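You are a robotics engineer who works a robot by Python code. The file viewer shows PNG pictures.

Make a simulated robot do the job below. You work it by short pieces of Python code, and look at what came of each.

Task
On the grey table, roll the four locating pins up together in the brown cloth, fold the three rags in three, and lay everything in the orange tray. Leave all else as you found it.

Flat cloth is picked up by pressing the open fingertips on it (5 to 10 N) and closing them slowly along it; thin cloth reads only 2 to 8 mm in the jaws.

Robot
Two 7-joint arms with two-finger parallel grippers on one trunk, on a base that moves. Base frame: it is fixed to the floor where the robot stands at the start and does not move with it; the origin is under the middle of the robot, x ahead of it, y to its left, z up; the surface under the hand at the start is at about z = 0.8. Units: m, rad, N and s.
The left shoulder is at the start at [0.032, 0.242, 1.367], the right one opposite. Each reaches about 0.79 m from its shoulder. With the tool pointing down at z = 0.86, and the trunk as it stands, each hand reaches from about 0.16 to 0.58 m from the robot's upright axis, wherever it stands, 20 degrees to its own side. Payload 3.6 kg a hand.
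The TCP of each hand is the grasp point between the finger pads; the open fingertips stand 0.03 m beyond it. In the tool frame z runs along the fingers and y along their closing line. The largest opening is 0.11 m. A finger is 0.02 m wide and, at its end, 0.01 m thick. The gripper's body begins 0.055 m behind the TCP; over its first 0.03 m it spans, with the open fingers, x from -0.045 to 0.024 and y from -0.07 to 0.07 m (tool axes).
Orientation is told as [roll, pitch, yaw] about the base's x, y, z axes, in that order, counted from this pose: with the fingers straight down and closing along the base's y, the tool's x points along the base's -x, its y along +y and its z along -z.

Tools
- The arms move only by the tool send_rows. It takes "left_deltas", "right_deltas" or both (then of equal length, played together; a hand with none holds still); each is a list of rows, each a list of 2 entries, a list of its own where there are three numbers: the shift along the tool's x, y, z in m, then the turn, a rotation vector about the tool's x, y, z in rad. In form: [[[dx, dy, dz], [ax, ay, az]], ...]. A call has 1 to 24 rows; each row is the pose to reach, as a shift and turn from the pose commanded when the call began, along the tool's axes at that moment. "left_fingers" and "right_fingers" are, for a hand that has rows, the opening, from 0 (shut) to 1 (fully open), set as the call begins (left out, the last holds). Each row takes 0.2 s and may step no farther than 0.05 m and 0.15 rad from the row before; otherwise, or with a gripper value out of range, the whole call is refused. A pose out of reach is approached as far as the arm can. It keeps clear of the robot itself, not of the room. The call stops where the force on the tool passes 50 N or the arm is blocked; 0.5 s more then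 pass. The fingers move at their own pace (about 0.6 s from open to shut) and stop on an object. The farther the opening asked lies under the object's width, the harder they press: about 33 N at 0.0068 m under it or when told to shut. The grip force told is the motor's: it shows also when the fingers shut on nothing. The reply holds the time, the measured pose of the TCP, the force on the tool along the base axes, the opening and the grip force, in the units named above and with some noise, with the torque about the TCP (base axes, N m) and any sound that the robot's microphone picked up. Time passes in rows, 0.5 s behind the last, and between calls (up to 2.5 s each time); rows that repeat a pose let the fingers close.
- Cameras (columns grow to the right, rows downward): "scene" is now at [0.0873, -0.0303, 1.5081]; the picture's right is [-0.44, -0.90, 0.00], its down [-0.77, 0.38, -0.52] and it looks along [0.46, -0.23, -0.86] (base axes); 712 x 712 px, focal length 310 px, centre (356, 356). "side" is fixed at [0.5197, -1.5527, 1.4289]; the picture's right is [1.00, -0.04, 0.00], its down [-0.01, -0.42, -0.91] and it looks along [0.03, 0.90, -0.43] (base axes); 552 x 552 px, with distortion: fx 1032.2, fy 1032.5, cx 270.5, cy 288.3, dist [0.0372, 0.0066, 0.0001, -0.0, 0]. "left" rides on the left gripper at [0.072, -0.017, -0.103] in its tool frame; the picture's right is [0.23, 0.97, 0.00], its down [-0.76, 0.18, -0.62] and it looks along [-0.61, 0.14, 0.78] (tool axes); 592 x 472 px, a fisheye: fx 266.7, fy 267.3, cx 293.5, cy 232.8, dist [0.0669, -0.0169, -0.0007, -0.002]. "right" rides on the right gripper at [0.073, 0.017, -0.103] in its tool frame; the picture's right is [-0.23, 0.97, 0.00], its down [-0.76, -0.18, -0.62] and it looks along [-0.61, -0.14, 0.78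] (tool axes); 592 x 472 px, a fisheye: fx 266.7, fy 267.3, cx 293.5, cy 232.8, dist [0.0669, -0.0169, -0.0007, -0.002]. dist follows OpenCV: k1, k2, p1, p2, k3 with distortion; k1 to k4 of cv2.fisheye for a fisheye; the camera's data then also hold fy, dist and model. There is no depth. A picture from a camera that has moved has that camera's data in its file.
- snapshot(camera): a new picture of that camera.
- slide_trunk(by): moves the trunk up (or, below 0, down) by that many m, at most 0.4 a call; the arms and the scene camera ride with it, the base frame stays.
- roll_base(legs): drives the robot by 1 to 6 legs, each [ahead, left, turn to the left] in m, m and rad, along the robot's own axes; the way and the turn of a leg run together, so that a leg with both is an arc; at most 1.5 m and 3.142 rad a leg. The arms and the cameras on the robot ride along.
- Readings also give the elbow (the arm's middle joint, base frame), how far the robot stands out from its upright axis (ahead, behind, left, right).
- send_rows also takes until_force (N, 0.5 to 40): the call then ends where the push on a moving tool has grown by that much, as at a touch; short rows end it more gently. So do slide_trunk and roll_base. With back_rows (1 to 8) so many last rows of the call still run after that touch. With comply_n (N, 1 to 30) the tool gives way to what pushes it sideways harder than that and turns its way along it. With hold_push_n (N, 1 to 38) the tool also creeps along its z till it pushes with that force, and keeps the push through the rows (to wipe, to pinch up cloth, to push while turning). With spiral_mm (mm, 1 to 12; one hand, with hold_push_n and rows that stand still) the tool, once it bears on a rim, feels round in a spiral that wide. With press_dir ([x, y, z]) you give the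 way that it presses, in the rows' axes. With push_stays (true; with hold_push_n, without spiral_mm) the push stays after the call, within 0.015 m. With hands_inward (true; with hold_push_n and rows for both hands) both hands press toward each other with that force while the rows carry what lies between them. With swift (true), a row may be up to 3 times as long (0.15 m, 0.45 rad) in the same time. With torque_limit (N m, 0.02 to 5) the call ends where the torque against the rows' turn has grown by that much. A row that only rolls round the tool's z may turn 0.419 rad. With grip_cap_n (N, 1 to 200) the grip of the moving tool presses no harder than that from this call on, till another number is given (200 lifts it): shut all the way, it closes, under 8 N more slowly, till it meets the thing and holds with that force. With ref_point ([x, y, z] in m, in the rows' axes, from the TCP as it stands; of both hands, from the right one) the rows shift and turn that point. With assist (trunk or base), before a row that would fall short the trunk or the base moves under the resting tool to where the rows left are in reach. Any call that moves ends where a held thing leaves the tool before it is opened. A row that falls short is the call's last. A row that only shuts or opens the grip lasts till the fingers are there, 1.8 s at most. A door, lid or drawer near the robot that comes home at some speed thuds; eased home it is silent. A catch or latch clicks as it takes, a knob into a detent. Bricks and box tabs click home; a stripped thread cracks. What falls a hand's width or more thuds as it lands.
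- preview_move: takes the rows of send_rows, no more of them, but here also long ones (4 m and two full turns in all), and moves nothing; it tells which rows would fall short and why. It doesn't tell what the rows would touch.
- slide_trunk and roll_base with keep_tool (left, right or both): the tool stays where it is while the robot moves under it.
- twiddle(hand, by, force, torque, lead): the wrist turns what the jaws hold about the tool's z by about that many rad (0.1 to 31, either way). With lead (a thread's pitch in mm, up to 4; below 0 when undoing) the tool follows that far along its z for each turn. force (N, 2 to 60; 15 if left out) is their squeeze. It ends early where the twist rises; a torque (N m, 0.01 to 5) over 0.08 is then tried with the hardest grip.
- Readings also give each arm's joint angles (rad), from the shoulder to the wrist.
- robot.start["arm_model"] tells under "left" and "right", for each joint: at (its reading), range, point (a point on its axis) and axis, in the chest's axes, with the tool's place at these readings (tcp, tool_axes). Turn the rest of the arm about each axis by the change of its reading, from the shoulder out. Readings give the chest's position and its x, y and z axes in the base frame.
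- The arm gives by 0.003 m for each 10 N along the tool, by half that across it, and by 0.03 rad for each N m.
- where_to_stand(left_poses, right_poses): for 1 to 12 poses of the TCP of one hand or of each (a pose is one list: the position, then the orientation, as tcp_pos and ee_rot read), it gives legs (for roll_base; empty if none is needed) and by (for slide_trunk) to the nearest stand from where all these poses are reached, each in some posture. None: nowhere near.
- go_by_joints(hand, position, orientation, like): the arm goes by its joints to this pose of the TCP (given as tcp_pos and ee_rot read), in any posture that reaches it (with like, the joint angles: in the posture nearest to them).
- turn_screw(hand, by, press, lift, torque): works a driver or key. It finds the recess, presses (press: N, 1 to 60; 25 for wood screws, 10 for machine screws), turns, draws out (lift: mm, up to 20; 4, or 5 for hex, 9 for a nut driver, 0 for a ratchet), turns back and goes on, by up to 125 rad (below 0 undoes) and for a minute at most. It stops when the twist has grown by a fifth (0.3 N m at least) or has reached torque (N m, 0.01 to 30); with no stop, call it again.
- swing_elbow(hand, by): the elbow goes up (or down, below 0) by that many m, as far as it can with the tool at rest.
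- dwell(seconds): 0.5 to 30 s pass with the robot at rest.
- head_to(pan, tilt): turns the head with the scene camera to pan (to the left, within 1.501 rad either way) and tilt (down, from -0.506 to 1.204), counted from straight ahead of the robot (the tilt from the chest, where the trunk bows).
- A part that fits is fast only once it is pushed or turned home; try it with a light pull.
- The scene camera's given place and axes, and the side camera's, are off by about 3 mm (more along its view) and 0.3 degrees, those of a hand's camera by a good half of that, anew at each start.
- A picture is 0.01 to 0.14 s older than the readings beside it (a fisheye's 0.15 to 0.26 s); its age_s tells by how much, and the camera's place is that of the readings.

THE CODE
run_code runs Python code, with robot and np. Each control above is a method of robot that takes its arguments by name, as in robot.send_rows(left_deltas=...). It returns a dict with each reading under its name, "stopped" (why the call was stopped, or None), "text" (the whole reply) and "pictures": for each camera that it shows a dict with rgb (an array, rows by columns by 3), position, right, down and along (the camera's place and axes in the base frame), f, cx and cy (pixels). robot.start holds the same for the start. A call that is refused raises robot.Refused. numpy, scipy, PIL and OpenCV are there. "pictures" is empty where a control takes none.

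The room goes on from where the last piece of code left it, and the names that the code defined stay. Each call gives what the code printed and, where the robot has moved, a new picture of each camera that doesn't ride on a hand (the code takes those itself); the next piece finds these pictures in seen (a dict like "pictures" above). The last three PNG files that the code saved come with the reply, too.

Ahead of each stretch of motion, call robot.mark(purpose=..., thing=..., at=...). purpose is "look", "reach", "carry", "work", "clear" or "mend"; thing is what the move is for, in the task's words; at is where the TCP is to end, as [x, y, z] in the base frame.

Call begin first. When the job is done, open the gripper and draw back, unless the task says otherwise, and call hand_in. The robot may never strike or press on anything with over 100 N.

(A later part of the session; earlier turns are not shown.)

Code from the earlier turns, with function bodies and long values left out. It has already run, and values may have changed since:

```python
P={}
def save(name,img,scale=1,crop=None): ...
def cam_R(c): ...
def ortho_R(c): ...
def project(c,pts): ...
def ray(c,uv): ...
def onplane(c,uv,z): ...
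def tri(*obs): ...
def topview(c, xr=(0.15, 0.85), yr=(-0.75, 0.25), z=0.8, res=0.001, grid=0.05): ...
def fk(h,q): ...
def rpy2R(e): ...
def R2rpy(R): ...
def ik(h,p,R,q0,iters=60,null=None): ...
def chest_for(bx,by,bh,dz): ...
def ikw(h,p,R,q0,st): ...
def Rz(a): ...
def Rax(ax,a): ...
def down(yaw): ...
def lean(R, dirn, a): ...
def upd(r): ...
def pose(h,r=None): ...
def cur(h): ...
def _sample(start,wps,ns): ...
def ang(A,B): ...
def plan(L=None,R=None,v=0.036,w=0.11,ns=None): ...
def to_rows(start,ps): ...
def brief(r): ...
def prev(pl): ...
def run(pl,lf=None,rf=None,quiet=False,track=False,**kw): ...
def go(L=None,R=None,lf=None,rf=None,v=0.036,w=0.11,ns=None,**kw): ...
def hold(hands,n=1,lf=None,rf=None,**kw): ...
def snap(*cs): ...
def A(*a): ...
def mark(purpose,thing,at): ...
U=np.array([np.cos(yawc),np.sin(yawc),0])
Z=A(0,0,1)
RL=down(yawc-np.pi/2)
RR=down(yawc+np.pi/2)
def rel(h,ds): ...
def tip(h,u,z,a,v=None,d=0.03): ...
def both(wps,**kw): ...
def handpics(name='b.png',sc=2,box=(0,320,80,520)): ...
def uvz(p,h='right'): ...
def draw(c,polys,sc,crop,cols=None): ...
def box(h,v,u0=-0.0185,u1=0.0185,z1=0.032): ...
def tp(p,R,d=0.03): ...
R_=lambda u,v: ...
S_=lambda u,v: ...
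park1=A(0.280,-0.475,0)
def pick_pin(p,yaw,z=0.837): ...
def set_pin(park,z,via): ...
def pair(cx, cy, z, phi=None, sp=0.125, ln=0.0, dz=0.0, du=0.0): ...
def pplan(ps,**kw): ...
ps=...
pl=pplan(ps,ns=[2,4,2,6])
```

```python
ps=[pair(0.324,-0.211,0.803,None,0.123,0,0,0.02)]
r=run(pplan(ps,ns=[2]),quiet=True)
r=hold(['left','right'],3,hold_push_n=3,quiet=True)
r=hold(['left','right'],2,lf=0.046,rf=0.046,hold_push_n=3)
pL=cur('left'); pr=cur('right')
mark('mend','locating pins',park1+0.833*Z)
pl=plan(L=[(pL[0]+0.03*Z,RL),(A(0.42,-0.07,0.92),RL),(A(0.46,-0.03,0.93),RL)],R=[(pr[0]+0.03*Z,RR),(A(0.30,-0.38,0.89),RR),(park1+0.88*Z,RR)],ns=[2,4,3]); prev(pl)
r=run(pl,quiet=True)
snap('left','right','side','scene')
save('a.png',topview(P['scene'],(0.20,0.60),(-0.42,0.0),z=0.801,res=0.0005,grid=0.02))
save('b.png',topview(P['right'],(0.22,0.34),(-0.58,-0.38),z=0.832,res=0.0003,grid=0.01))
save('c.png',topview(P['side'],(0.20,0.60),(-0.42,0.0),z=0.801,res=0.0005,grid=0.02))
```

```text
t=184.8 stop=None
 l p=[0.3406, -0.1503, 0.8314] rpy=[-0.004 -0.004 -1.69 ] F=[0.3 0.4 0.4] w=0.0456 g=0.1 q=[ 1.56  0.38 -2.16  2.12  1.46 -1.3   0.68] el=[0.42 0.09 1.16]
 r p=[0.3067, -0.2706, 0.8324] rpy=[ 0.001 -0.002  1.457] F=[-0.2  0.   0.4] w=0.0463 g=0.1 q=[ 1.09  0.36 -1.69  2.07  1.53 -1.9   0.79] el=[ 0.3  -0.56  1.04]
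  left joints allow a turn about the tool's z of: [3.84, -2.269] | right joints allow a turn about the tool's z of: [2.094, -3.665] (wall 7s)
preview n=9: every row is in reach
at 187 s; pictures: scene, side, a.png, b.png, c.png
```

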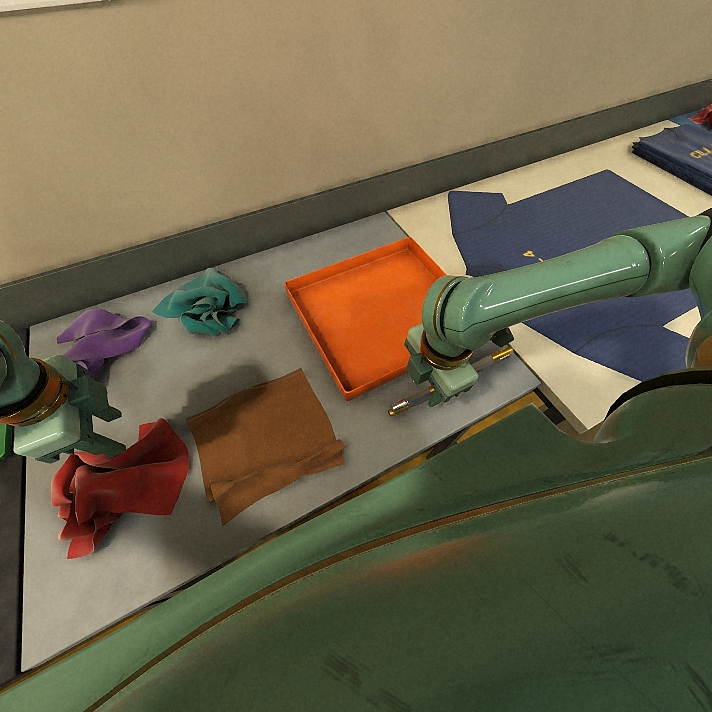

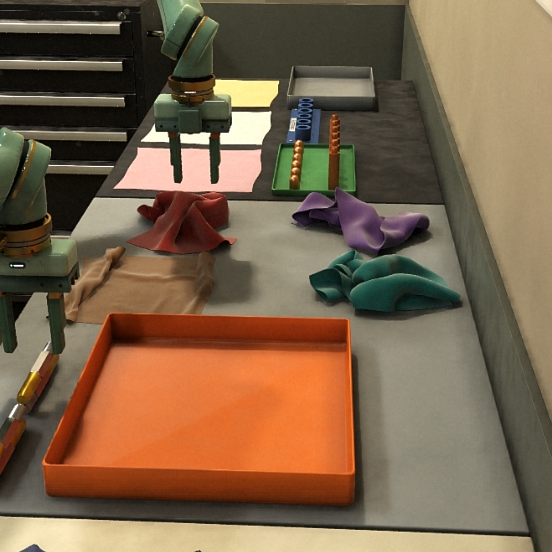

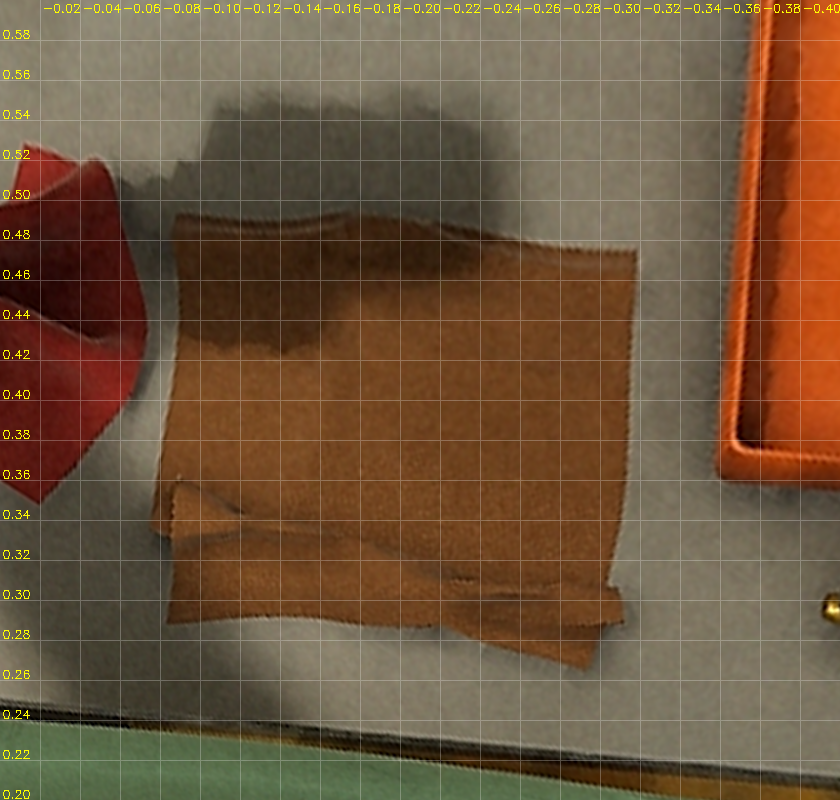

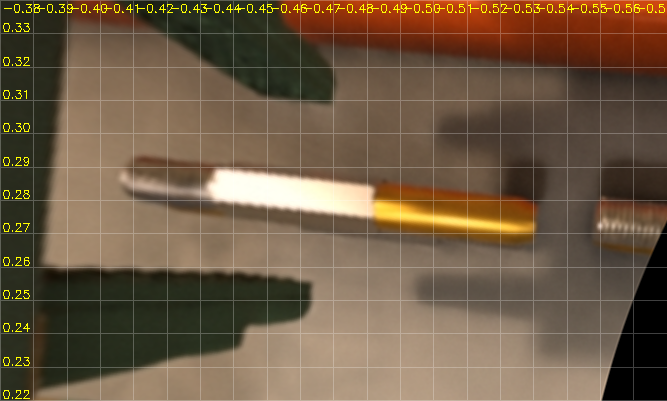

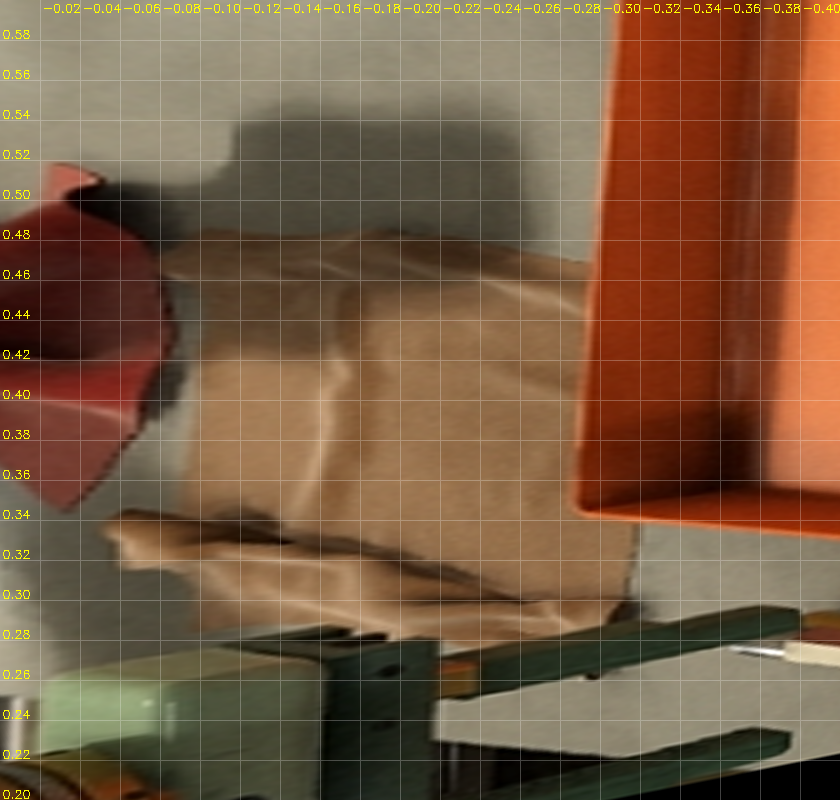

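```python
mark('mend','brown cloth',(0.297,-0.268,0.831))
gL=A(0.322,-0.138,0); gR=A(0.297,-0.268,0)
pl=plan(L=[(A(0.39,-0.085,0.915),RL),(gL+0.875*Z,RL)],R=[(A(0.288,-0.37,0.89),RR),(gR+0.875*Z,RR)],ns=[3,4]); prev(pl)
r=run(pl,lf=0.04,rf=0.04,quiet=True)
snap('left','right'); handpics()
save('a.png',np.hstack([topview(P['left'],(0.24,0.42),(-0.22,-0.05),z=0.803,res=0.0003,grid=0.02),topview(P['right'],(0.24,0.42),(-0.35,-0.18),z=0.803,res=0.0003,grid=0.02)]))
```

```text
preview n=7: every row is in reach
at 189 s; pictures: scene, side, b.png, a.png
```

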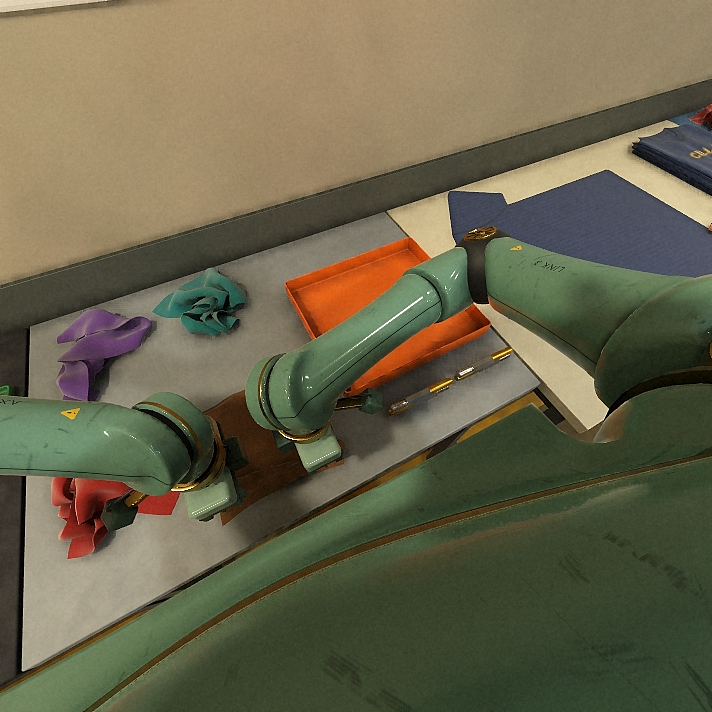

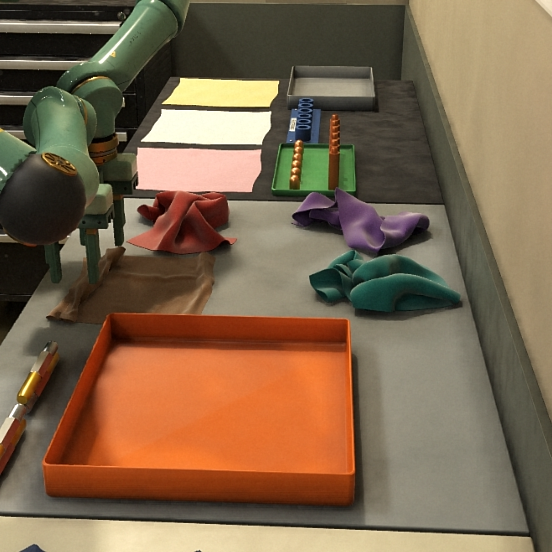

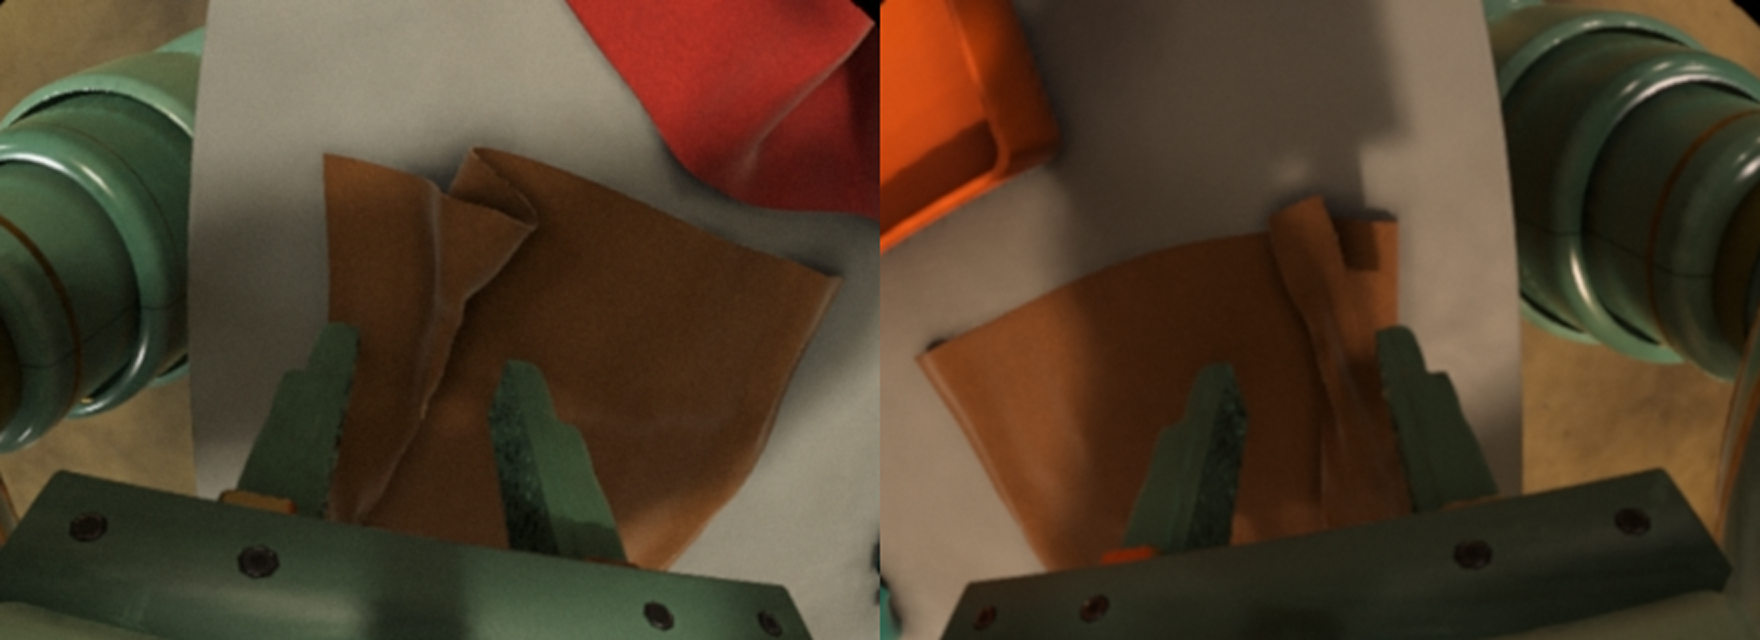

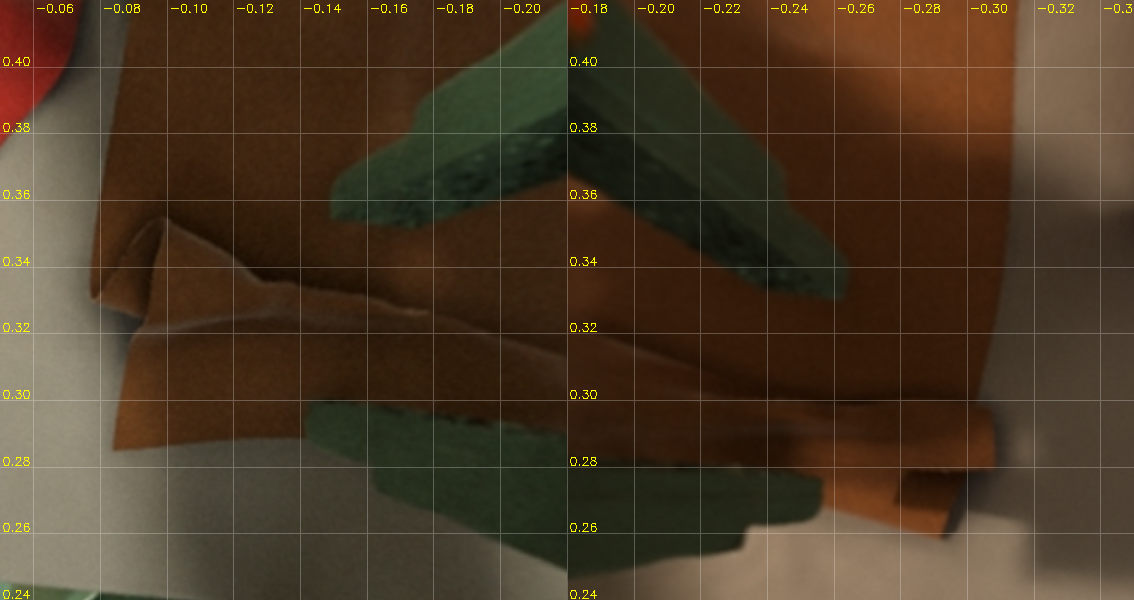

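```python
gR=A(0.2865,-0.202,0); gL=A(0.452,-0.203,0); RRh=down(np.radians(166)); RLh=down(np.radians(-186))
pl=plan(L=[(A(0.40,-0.14,0.885),down(np.radians(-125))),(gL+0.865*Z,RLh),(gL+0.833*Z,RLh)],R=[(A(0.293,-0.262,0.875),down(np.radians(105))),(gR+0.865*Z,RRh),(gR+0.834*Z,RRh)],w=0.13,ns=[3,3,3]); rr=prev(pl)
assert 'every row' in rr['text']
r=run(pl,lf=0.11,rf=0.11,quiet=True)
r=hold(['left','right'],5,hold_push_n=5)
snap('left','right'); handpics(sc=1.5,box=(0,400,0,592))
```

```text
preview n=18: every row is in reach
t=194.4 stop=None
 l p=[0.4515, -0.2036, 0.8296] rpy=[-0.004 -0.01   3.035] F=[-0.2  0.1  6.2] w=0.1100 g=0.1 q=[ 1.49  0.28 -1.96  1.64  1.72 -1.36 -1.3 ] el=[0.42 0.06 1.15]
 r p=[0.2867, -0.2013, 0.8313] rpy=[ 0.    -0.002  2.89 ] F=[-0.6 -0.7  3.9] w=0.1099 g=0.0 q=[ 1.02  0.13 -1.67  1.95  1.55 -2.02 -0.5 ] el=[ 0.31 -0.49  1.02]
  left joints allow a turn about the tool's z of: [1.745, -4.538] | right joints allow a turn about the tool's z of: [3.491, -2.443] (wall 8s)
at 194 s; pictures: scene, side, b.png
```

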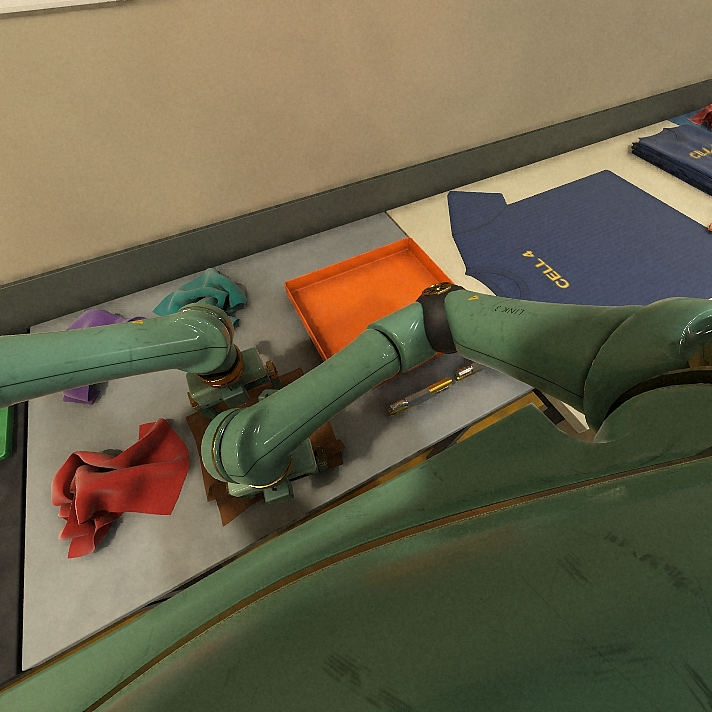

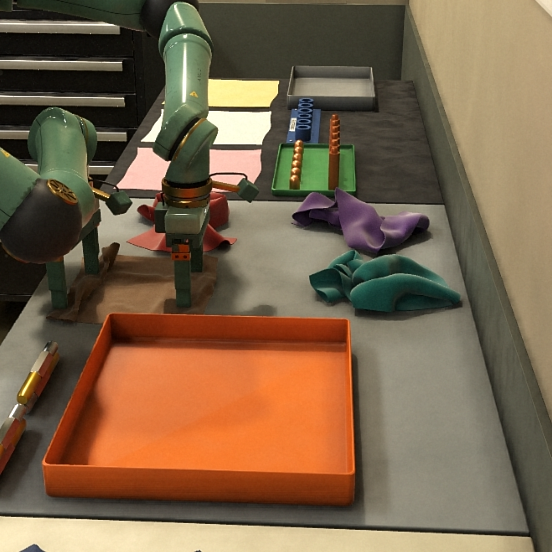

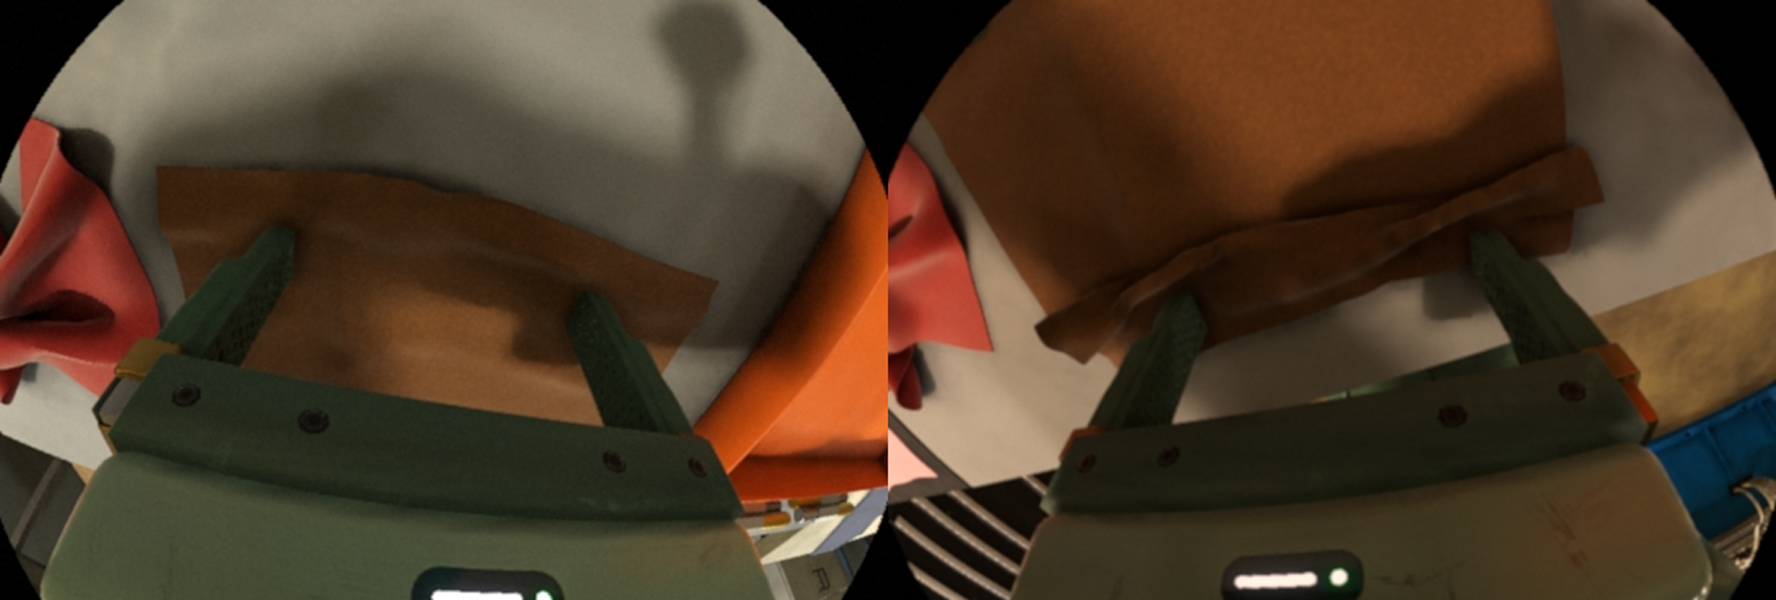

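```python
ds=[U*d for d in (0.006,0.016,0.028,0.04,0.051,0.06,0.066,0.069)]
r=run({'left':rel('left',ds),'right':rel('right',[0*U]*8)},hold_push_n=5)
snap('left','right','side'); handpics(sc=1.5,box=(0,400,0,592))
```

```text
t=196.4 stop=None
 l p=[0.5188, -0.2114, 0.8298] rpy=[-0.002 -0.005  3.037] F=[-0.6  0.5  3.7] w=0.1100 g=0.1 q=[ 1.46  0.21 -1.89  1.34  1.82 -1.38 -1.55] el=[0.42 0.03 1.14]
 r p=[0.2866, -0.2015, 0.8304] rpy=[-0.009  0.     2.899] F=[-0.3  0.1  5.6] w=0.1100 g=0.0 q=[ 1.01  0.14 -1.67  1.96  1.54 -2.02 -0.52] el=[ 0.3  -0.49  1.02]
  left joints allow a turn about the tool's z of: [1.396, -4.887] | right joints allow a turn about the tool's z of: [3.491, -2.443] (wall 13s)
at 196 s; pictures: scene, side, b.png
```

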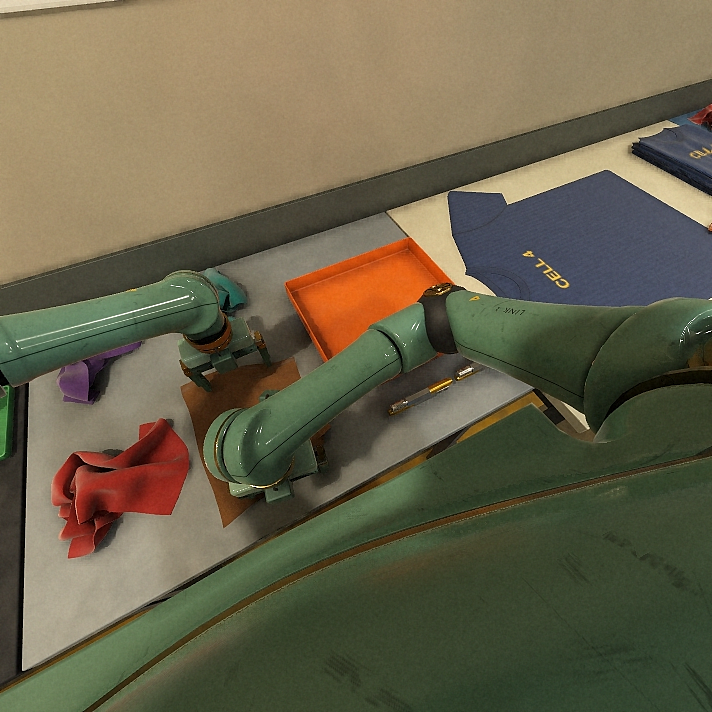

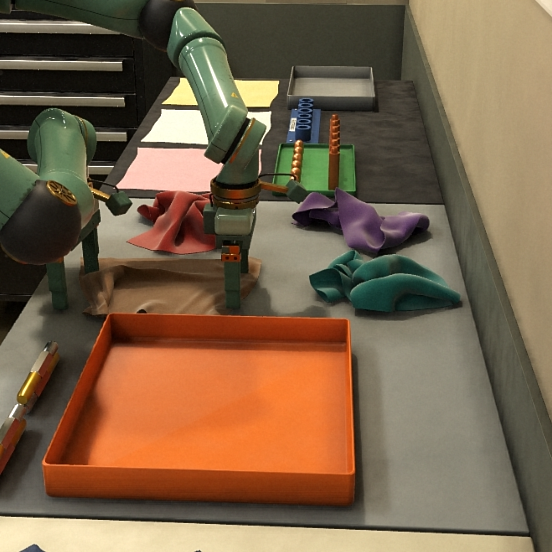

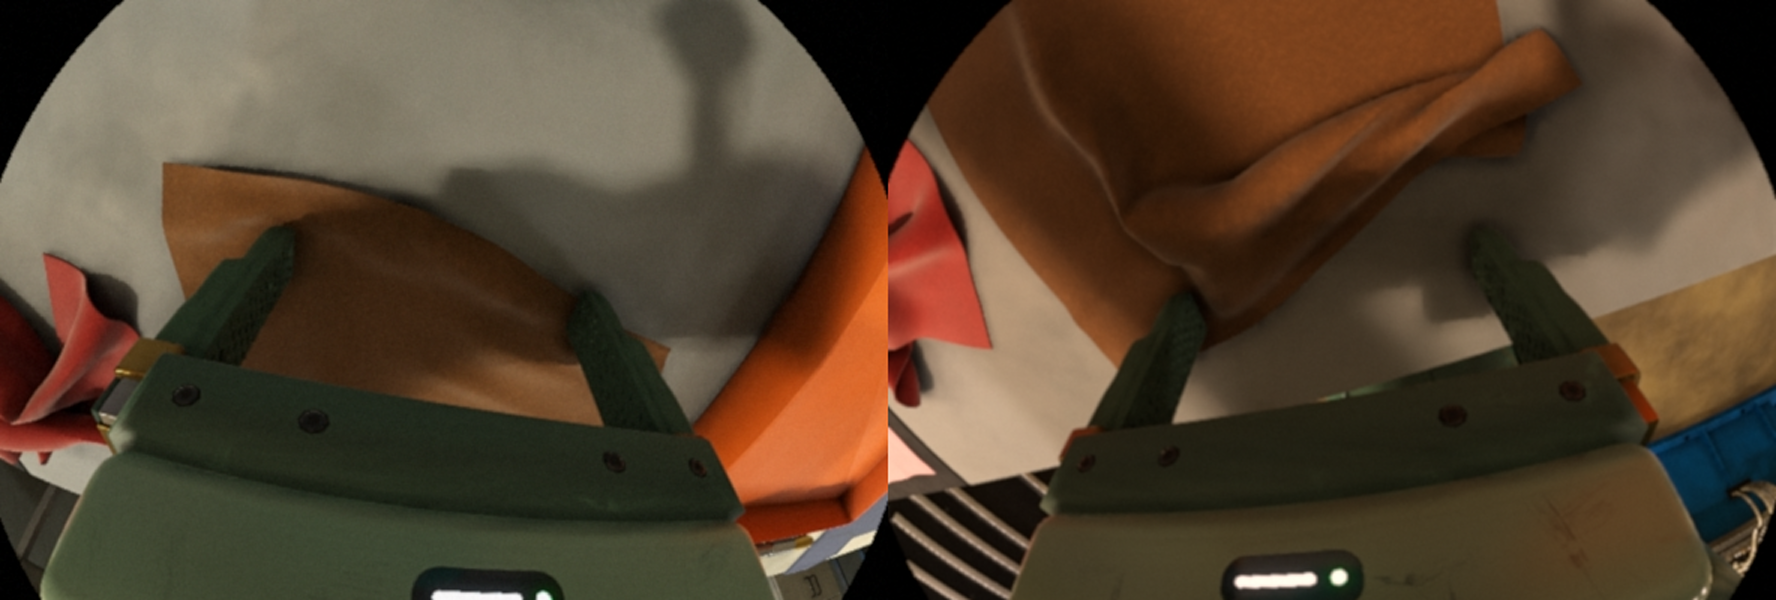

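```python
pL=cur('left'); pr=cur('right')
mark('mend','locating pins',park1+0.833*Z)
pl=plan(L=[(pL[0]+0.03*Z,pL[1]),(A(0.53,-0.12,0.915),down(np.radians(-135))),(A(0.54,-0.03,0.93),RL)],R=[(pr[0]+0.035*Z,pr[1]),(A(0.30,-0.35,0.89),down(np.radians(120))),(park1+0.88*Z,RR)],w=0.13,ns=[2,4,3]); prev(pl)
r=run(pl,lf=0.0305,rf=0.036,quiet=True)
snap('left','right','side','scene')
save('a.png',topview(P['scene'],(0.22,0.62),(-0.42,0.0),z=0.801,res=0.0005,grid=0.02))
save('b.png',topview(P['right'],(0.22,0.34),(-0.58,-0.38),z=0.832,res=0.0003,grid=0.01))
save('c.png',topview(P['side'],(0.22,0.62),(-0.42,0.0),z=0.801,res=0.0005,grid=0.02))
```

```text
preview n=17: every row is in reach
at 200 s; pictures: scene, side, a.png, b.png, c.png
```

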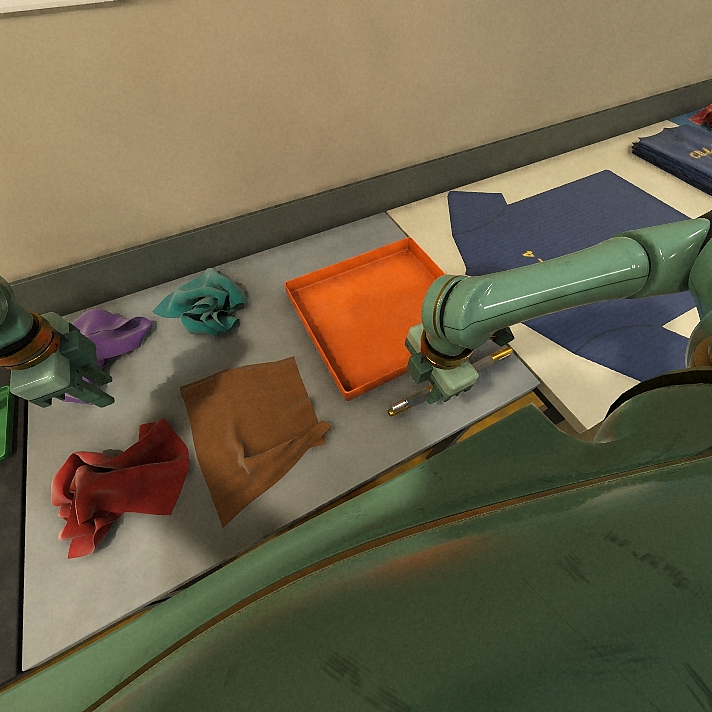

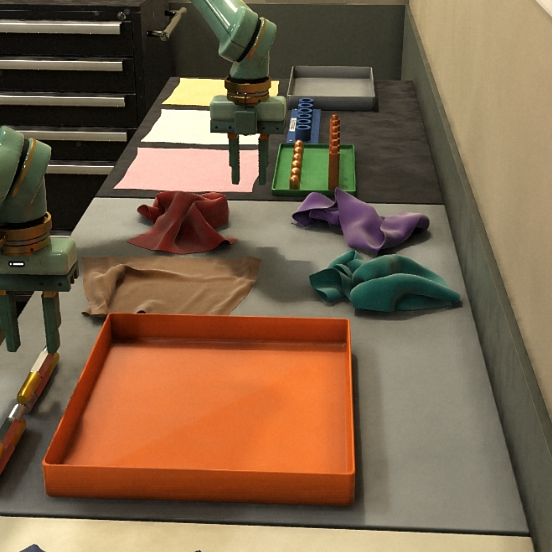

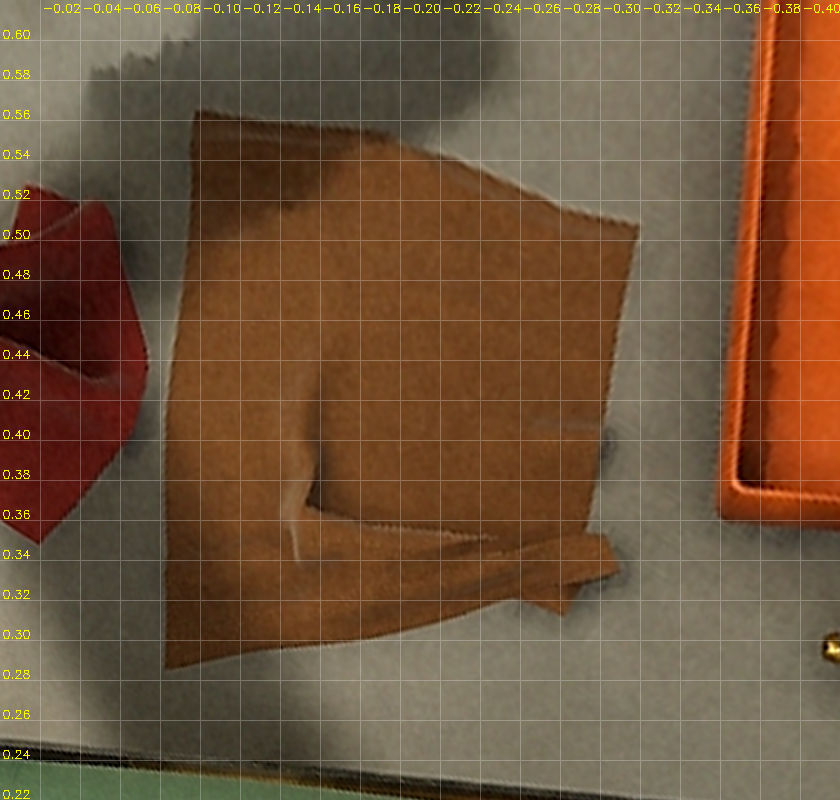

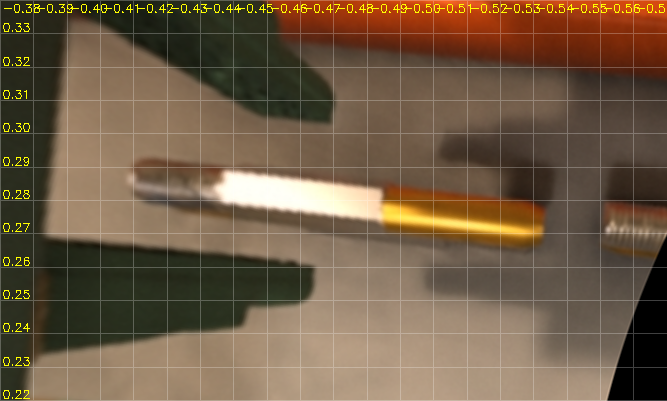

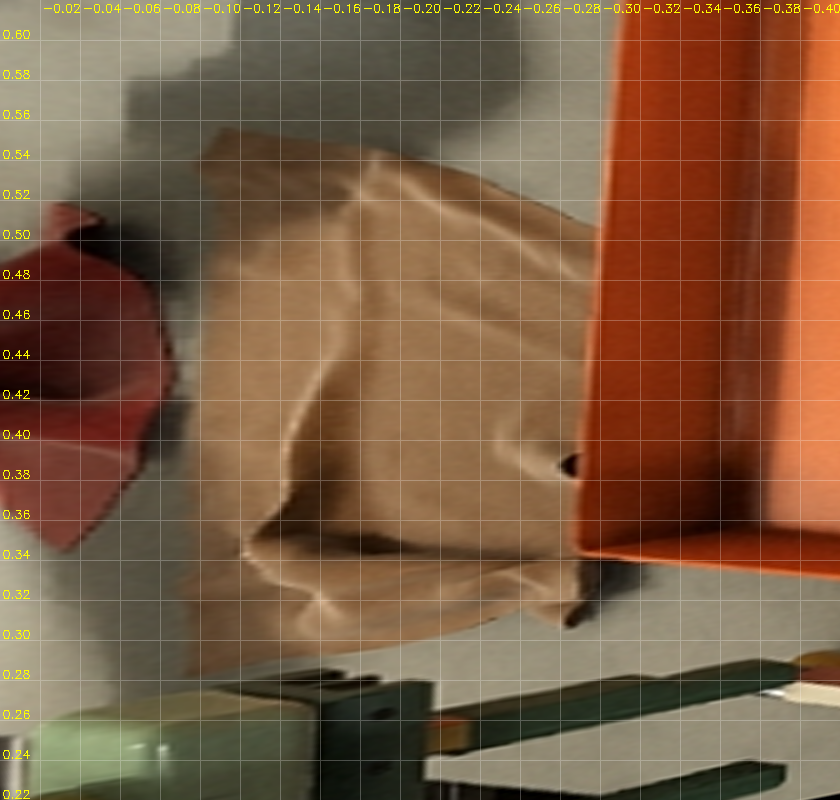

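```python
mark('mend','brown cloth',(0.305,-0.276,0.831))
gR=A(0.305,-0.276,0); gL=A(0.485,-0.298,0)
pl=plan(L=[(A(0.52,-0.17,0.90),RL),(gL+0.86*Z,RL)],R=[(A(0.29,-0.38,0.885),RR),(gR+0.87*Z,RR)],ns=[3,4]); rr=prev(pl)
assert 'every row' in rr['text']
r=run(pl,lf=0.004,rf=0.004,quiet=True)
snap('left','right'); handpics()
save('a.png',np.hstack([topview(P['left'],(0.42,0.56),(-0.36,-0.2),z=0.802,res=0.0003,grid=0.02),topview(P['right'],(0.26,0.40),(-0.35,-0.19),z=0.802,res=0.0003,grid=0.02)]))
```

```text
preview n=9: every row is in reach
at 202 s; pictures: scene, side, b.png, a.png
```

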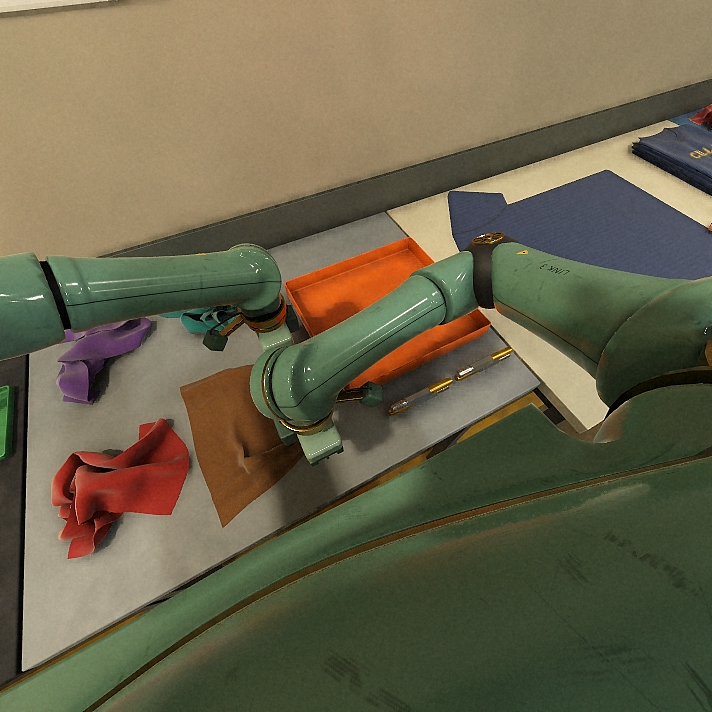

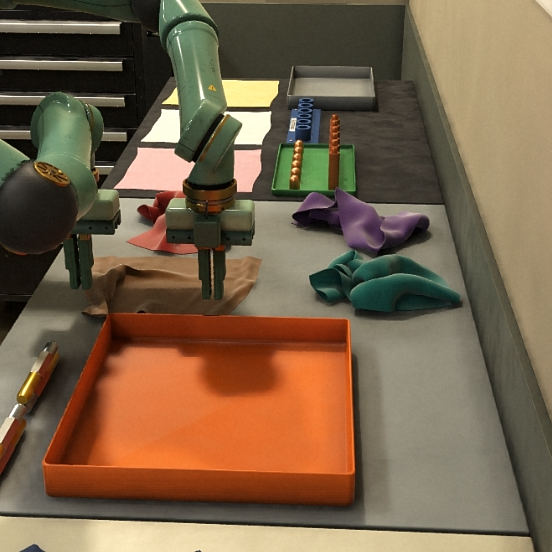

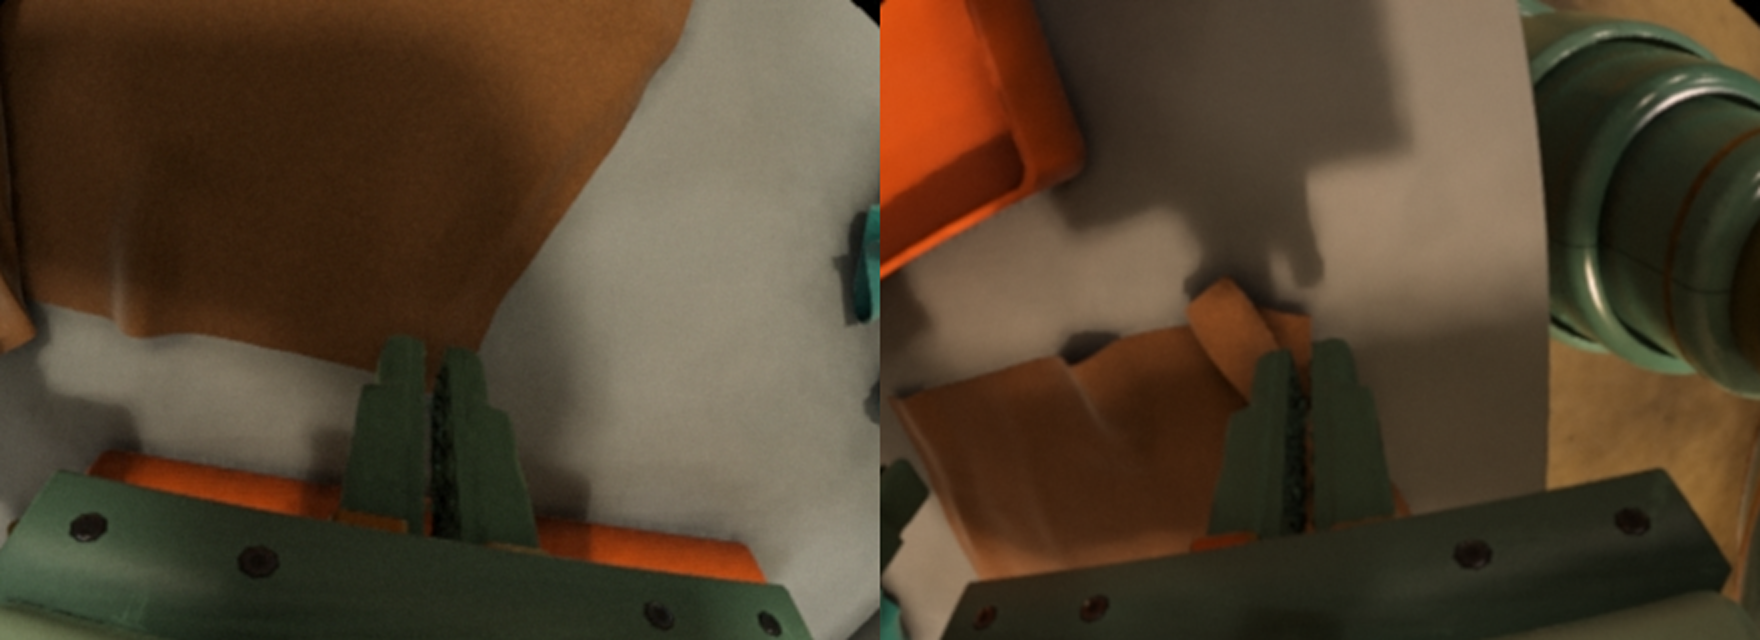

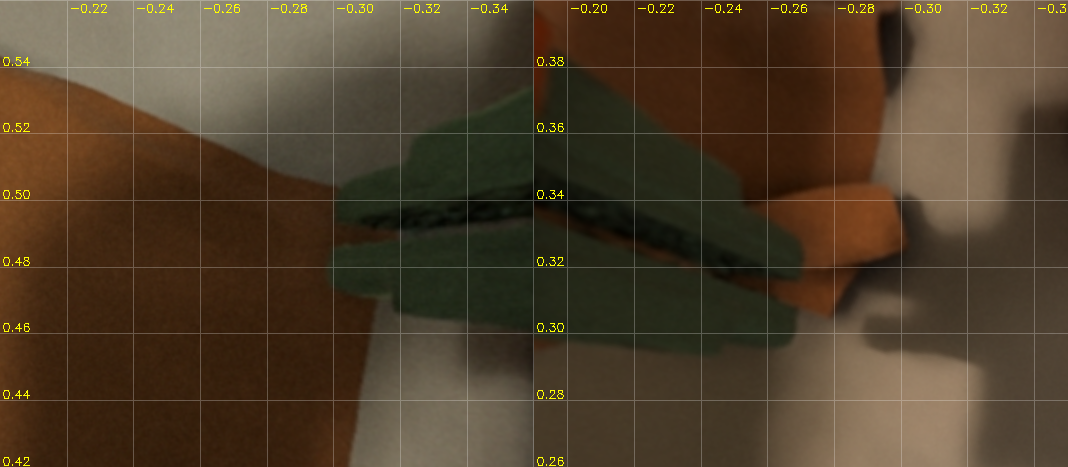

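```python
gR=A(0.305,-0.269,0); gL=A(0.485,-0.296,0)
r=go(L=[(gL+0.832*Z,RL)],R=[(gR+0.833*Z,RR)],ns=[3],quiet=True)
r=hold(['left','right'],5,hold_push_n=6)
f=(0.08,0.22,0.4,0.58,0.74,0.87,0.96,1.0)
r=run({'left':rel('left',[A(0.041,-0.006,0)*k for k in f]),'right':rel('right',[A(-0.036,-0.026,0)*k for k in f])},hold_push_n=6)
snap('left','right','side'); handpics(sc=1.5,box=(0,400,0,592))
```

```text
t=205.2 stop=None
 l p=[0.4859, -0.2962, 0.8299] rpy=[ 0.002  0.002 -1.688] F=[-0.4  1.   6.2] w=0.0040 g=0.1 q=[ 1.54 -0.07 -2.05  1.21  1.95 -1.27  0.08] el=[ 0.42 -0.05  1.16]
 r p=[0.3048, -0.2691, 0.831] rpy=[-0.007 -0.002  1.455] F=[0.  0.3 6.6] w=0.0044 g=0.1 q=[ 1.06  0.36 -1.67  2.08  1.52 -1.94  0.8 ] el=[ 0.3  -0.56  1.03]
  left joints allow a turn about the tool's z of: [3.142, -3.142] | right joints allow a turn about the tool's z of: [2.094, -3.665] (wall 9s)
t=207.3 stop=None
 l p=[0.5266, -0.3022, 0.8302] rpy=[ 0.    0.   -1.69] F=[-1.1  0.5  6.2] w=0.0039 g=0.1 q=[ 1.49 -0.12 -2.    0.96  2.01 -1.33 -0.1 ] el=[ 0.41 -0.07  1.14]
 r p=[0.2688, -0.2948, 0.8304] rpy=[-0.009 -0.003  1.455] F=[1.1 0.5 6.6] w=0.0046 g=0.7 q=[ 1.03  0.45 -1.72  2.22  1.46 -1.95  0.88] el=[ 0.28 -0.58  1.03]
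  left joints allow a turn about the tool's z of: [2.967, -3.316] | right joints allow a turn about the tool's z of: [2.094, -3.84] (wall 17s)
at 207 s; pictures: scene, side, b.png
```

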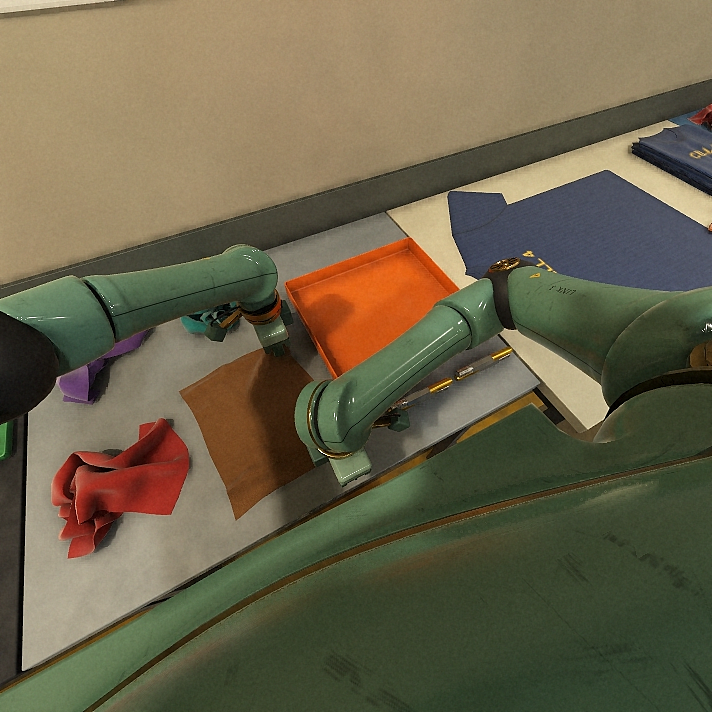

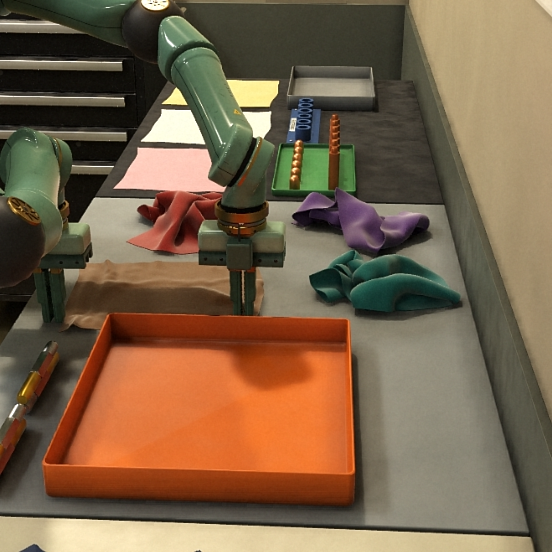

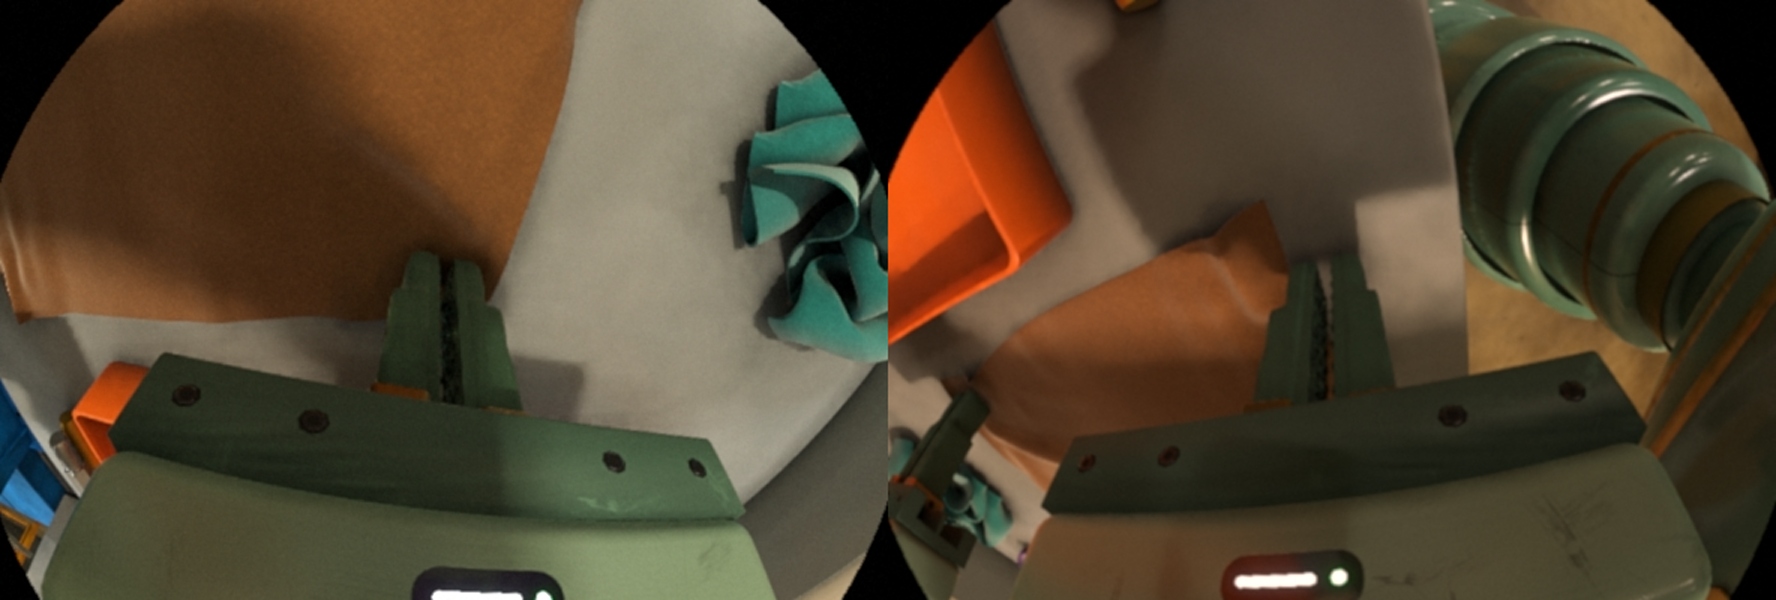

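```python
pL=cur('left'); pr=cur('right')
mark('mend','locating pins',park1+0.833*Z)
pl=plan(L=[(pL[0]+0.03*Z,pL[1]),(A(0.54,-0.17,0.90),RL),(A(0.55,-0.04,0.92),RL)],R=[(pr[0]+0.04*Z,pr[1]),(A(0.278,-0.39,0.885),RR),(A(0.2795,-0.473,0.875),RR)],ns=[2,4,3]); prev(pl)
r=run(pl,lf=0.0305,rf=0.036,quiet=True)
snap('left','right','side','scene')
save('a.png',topview(P['scene'],(0.22,0.62),(-0.42,0.0),z=0.801,res=0.0005,grid=0.02))
save('b.png',topview(P['right'],(0.22,0.34),(-0.58,-0.38),z=0.832,res=0.0003,grid=0.01))
save('c.png',topview(P['side'],(0.22,0.62),(-0.42,0.0),z=0.801,res=0.0005,grid=0.02))
```

```text
preview n=10: every row is in reach
at 210 s; pictures: scene, side, a.png, b.png, c.png
```

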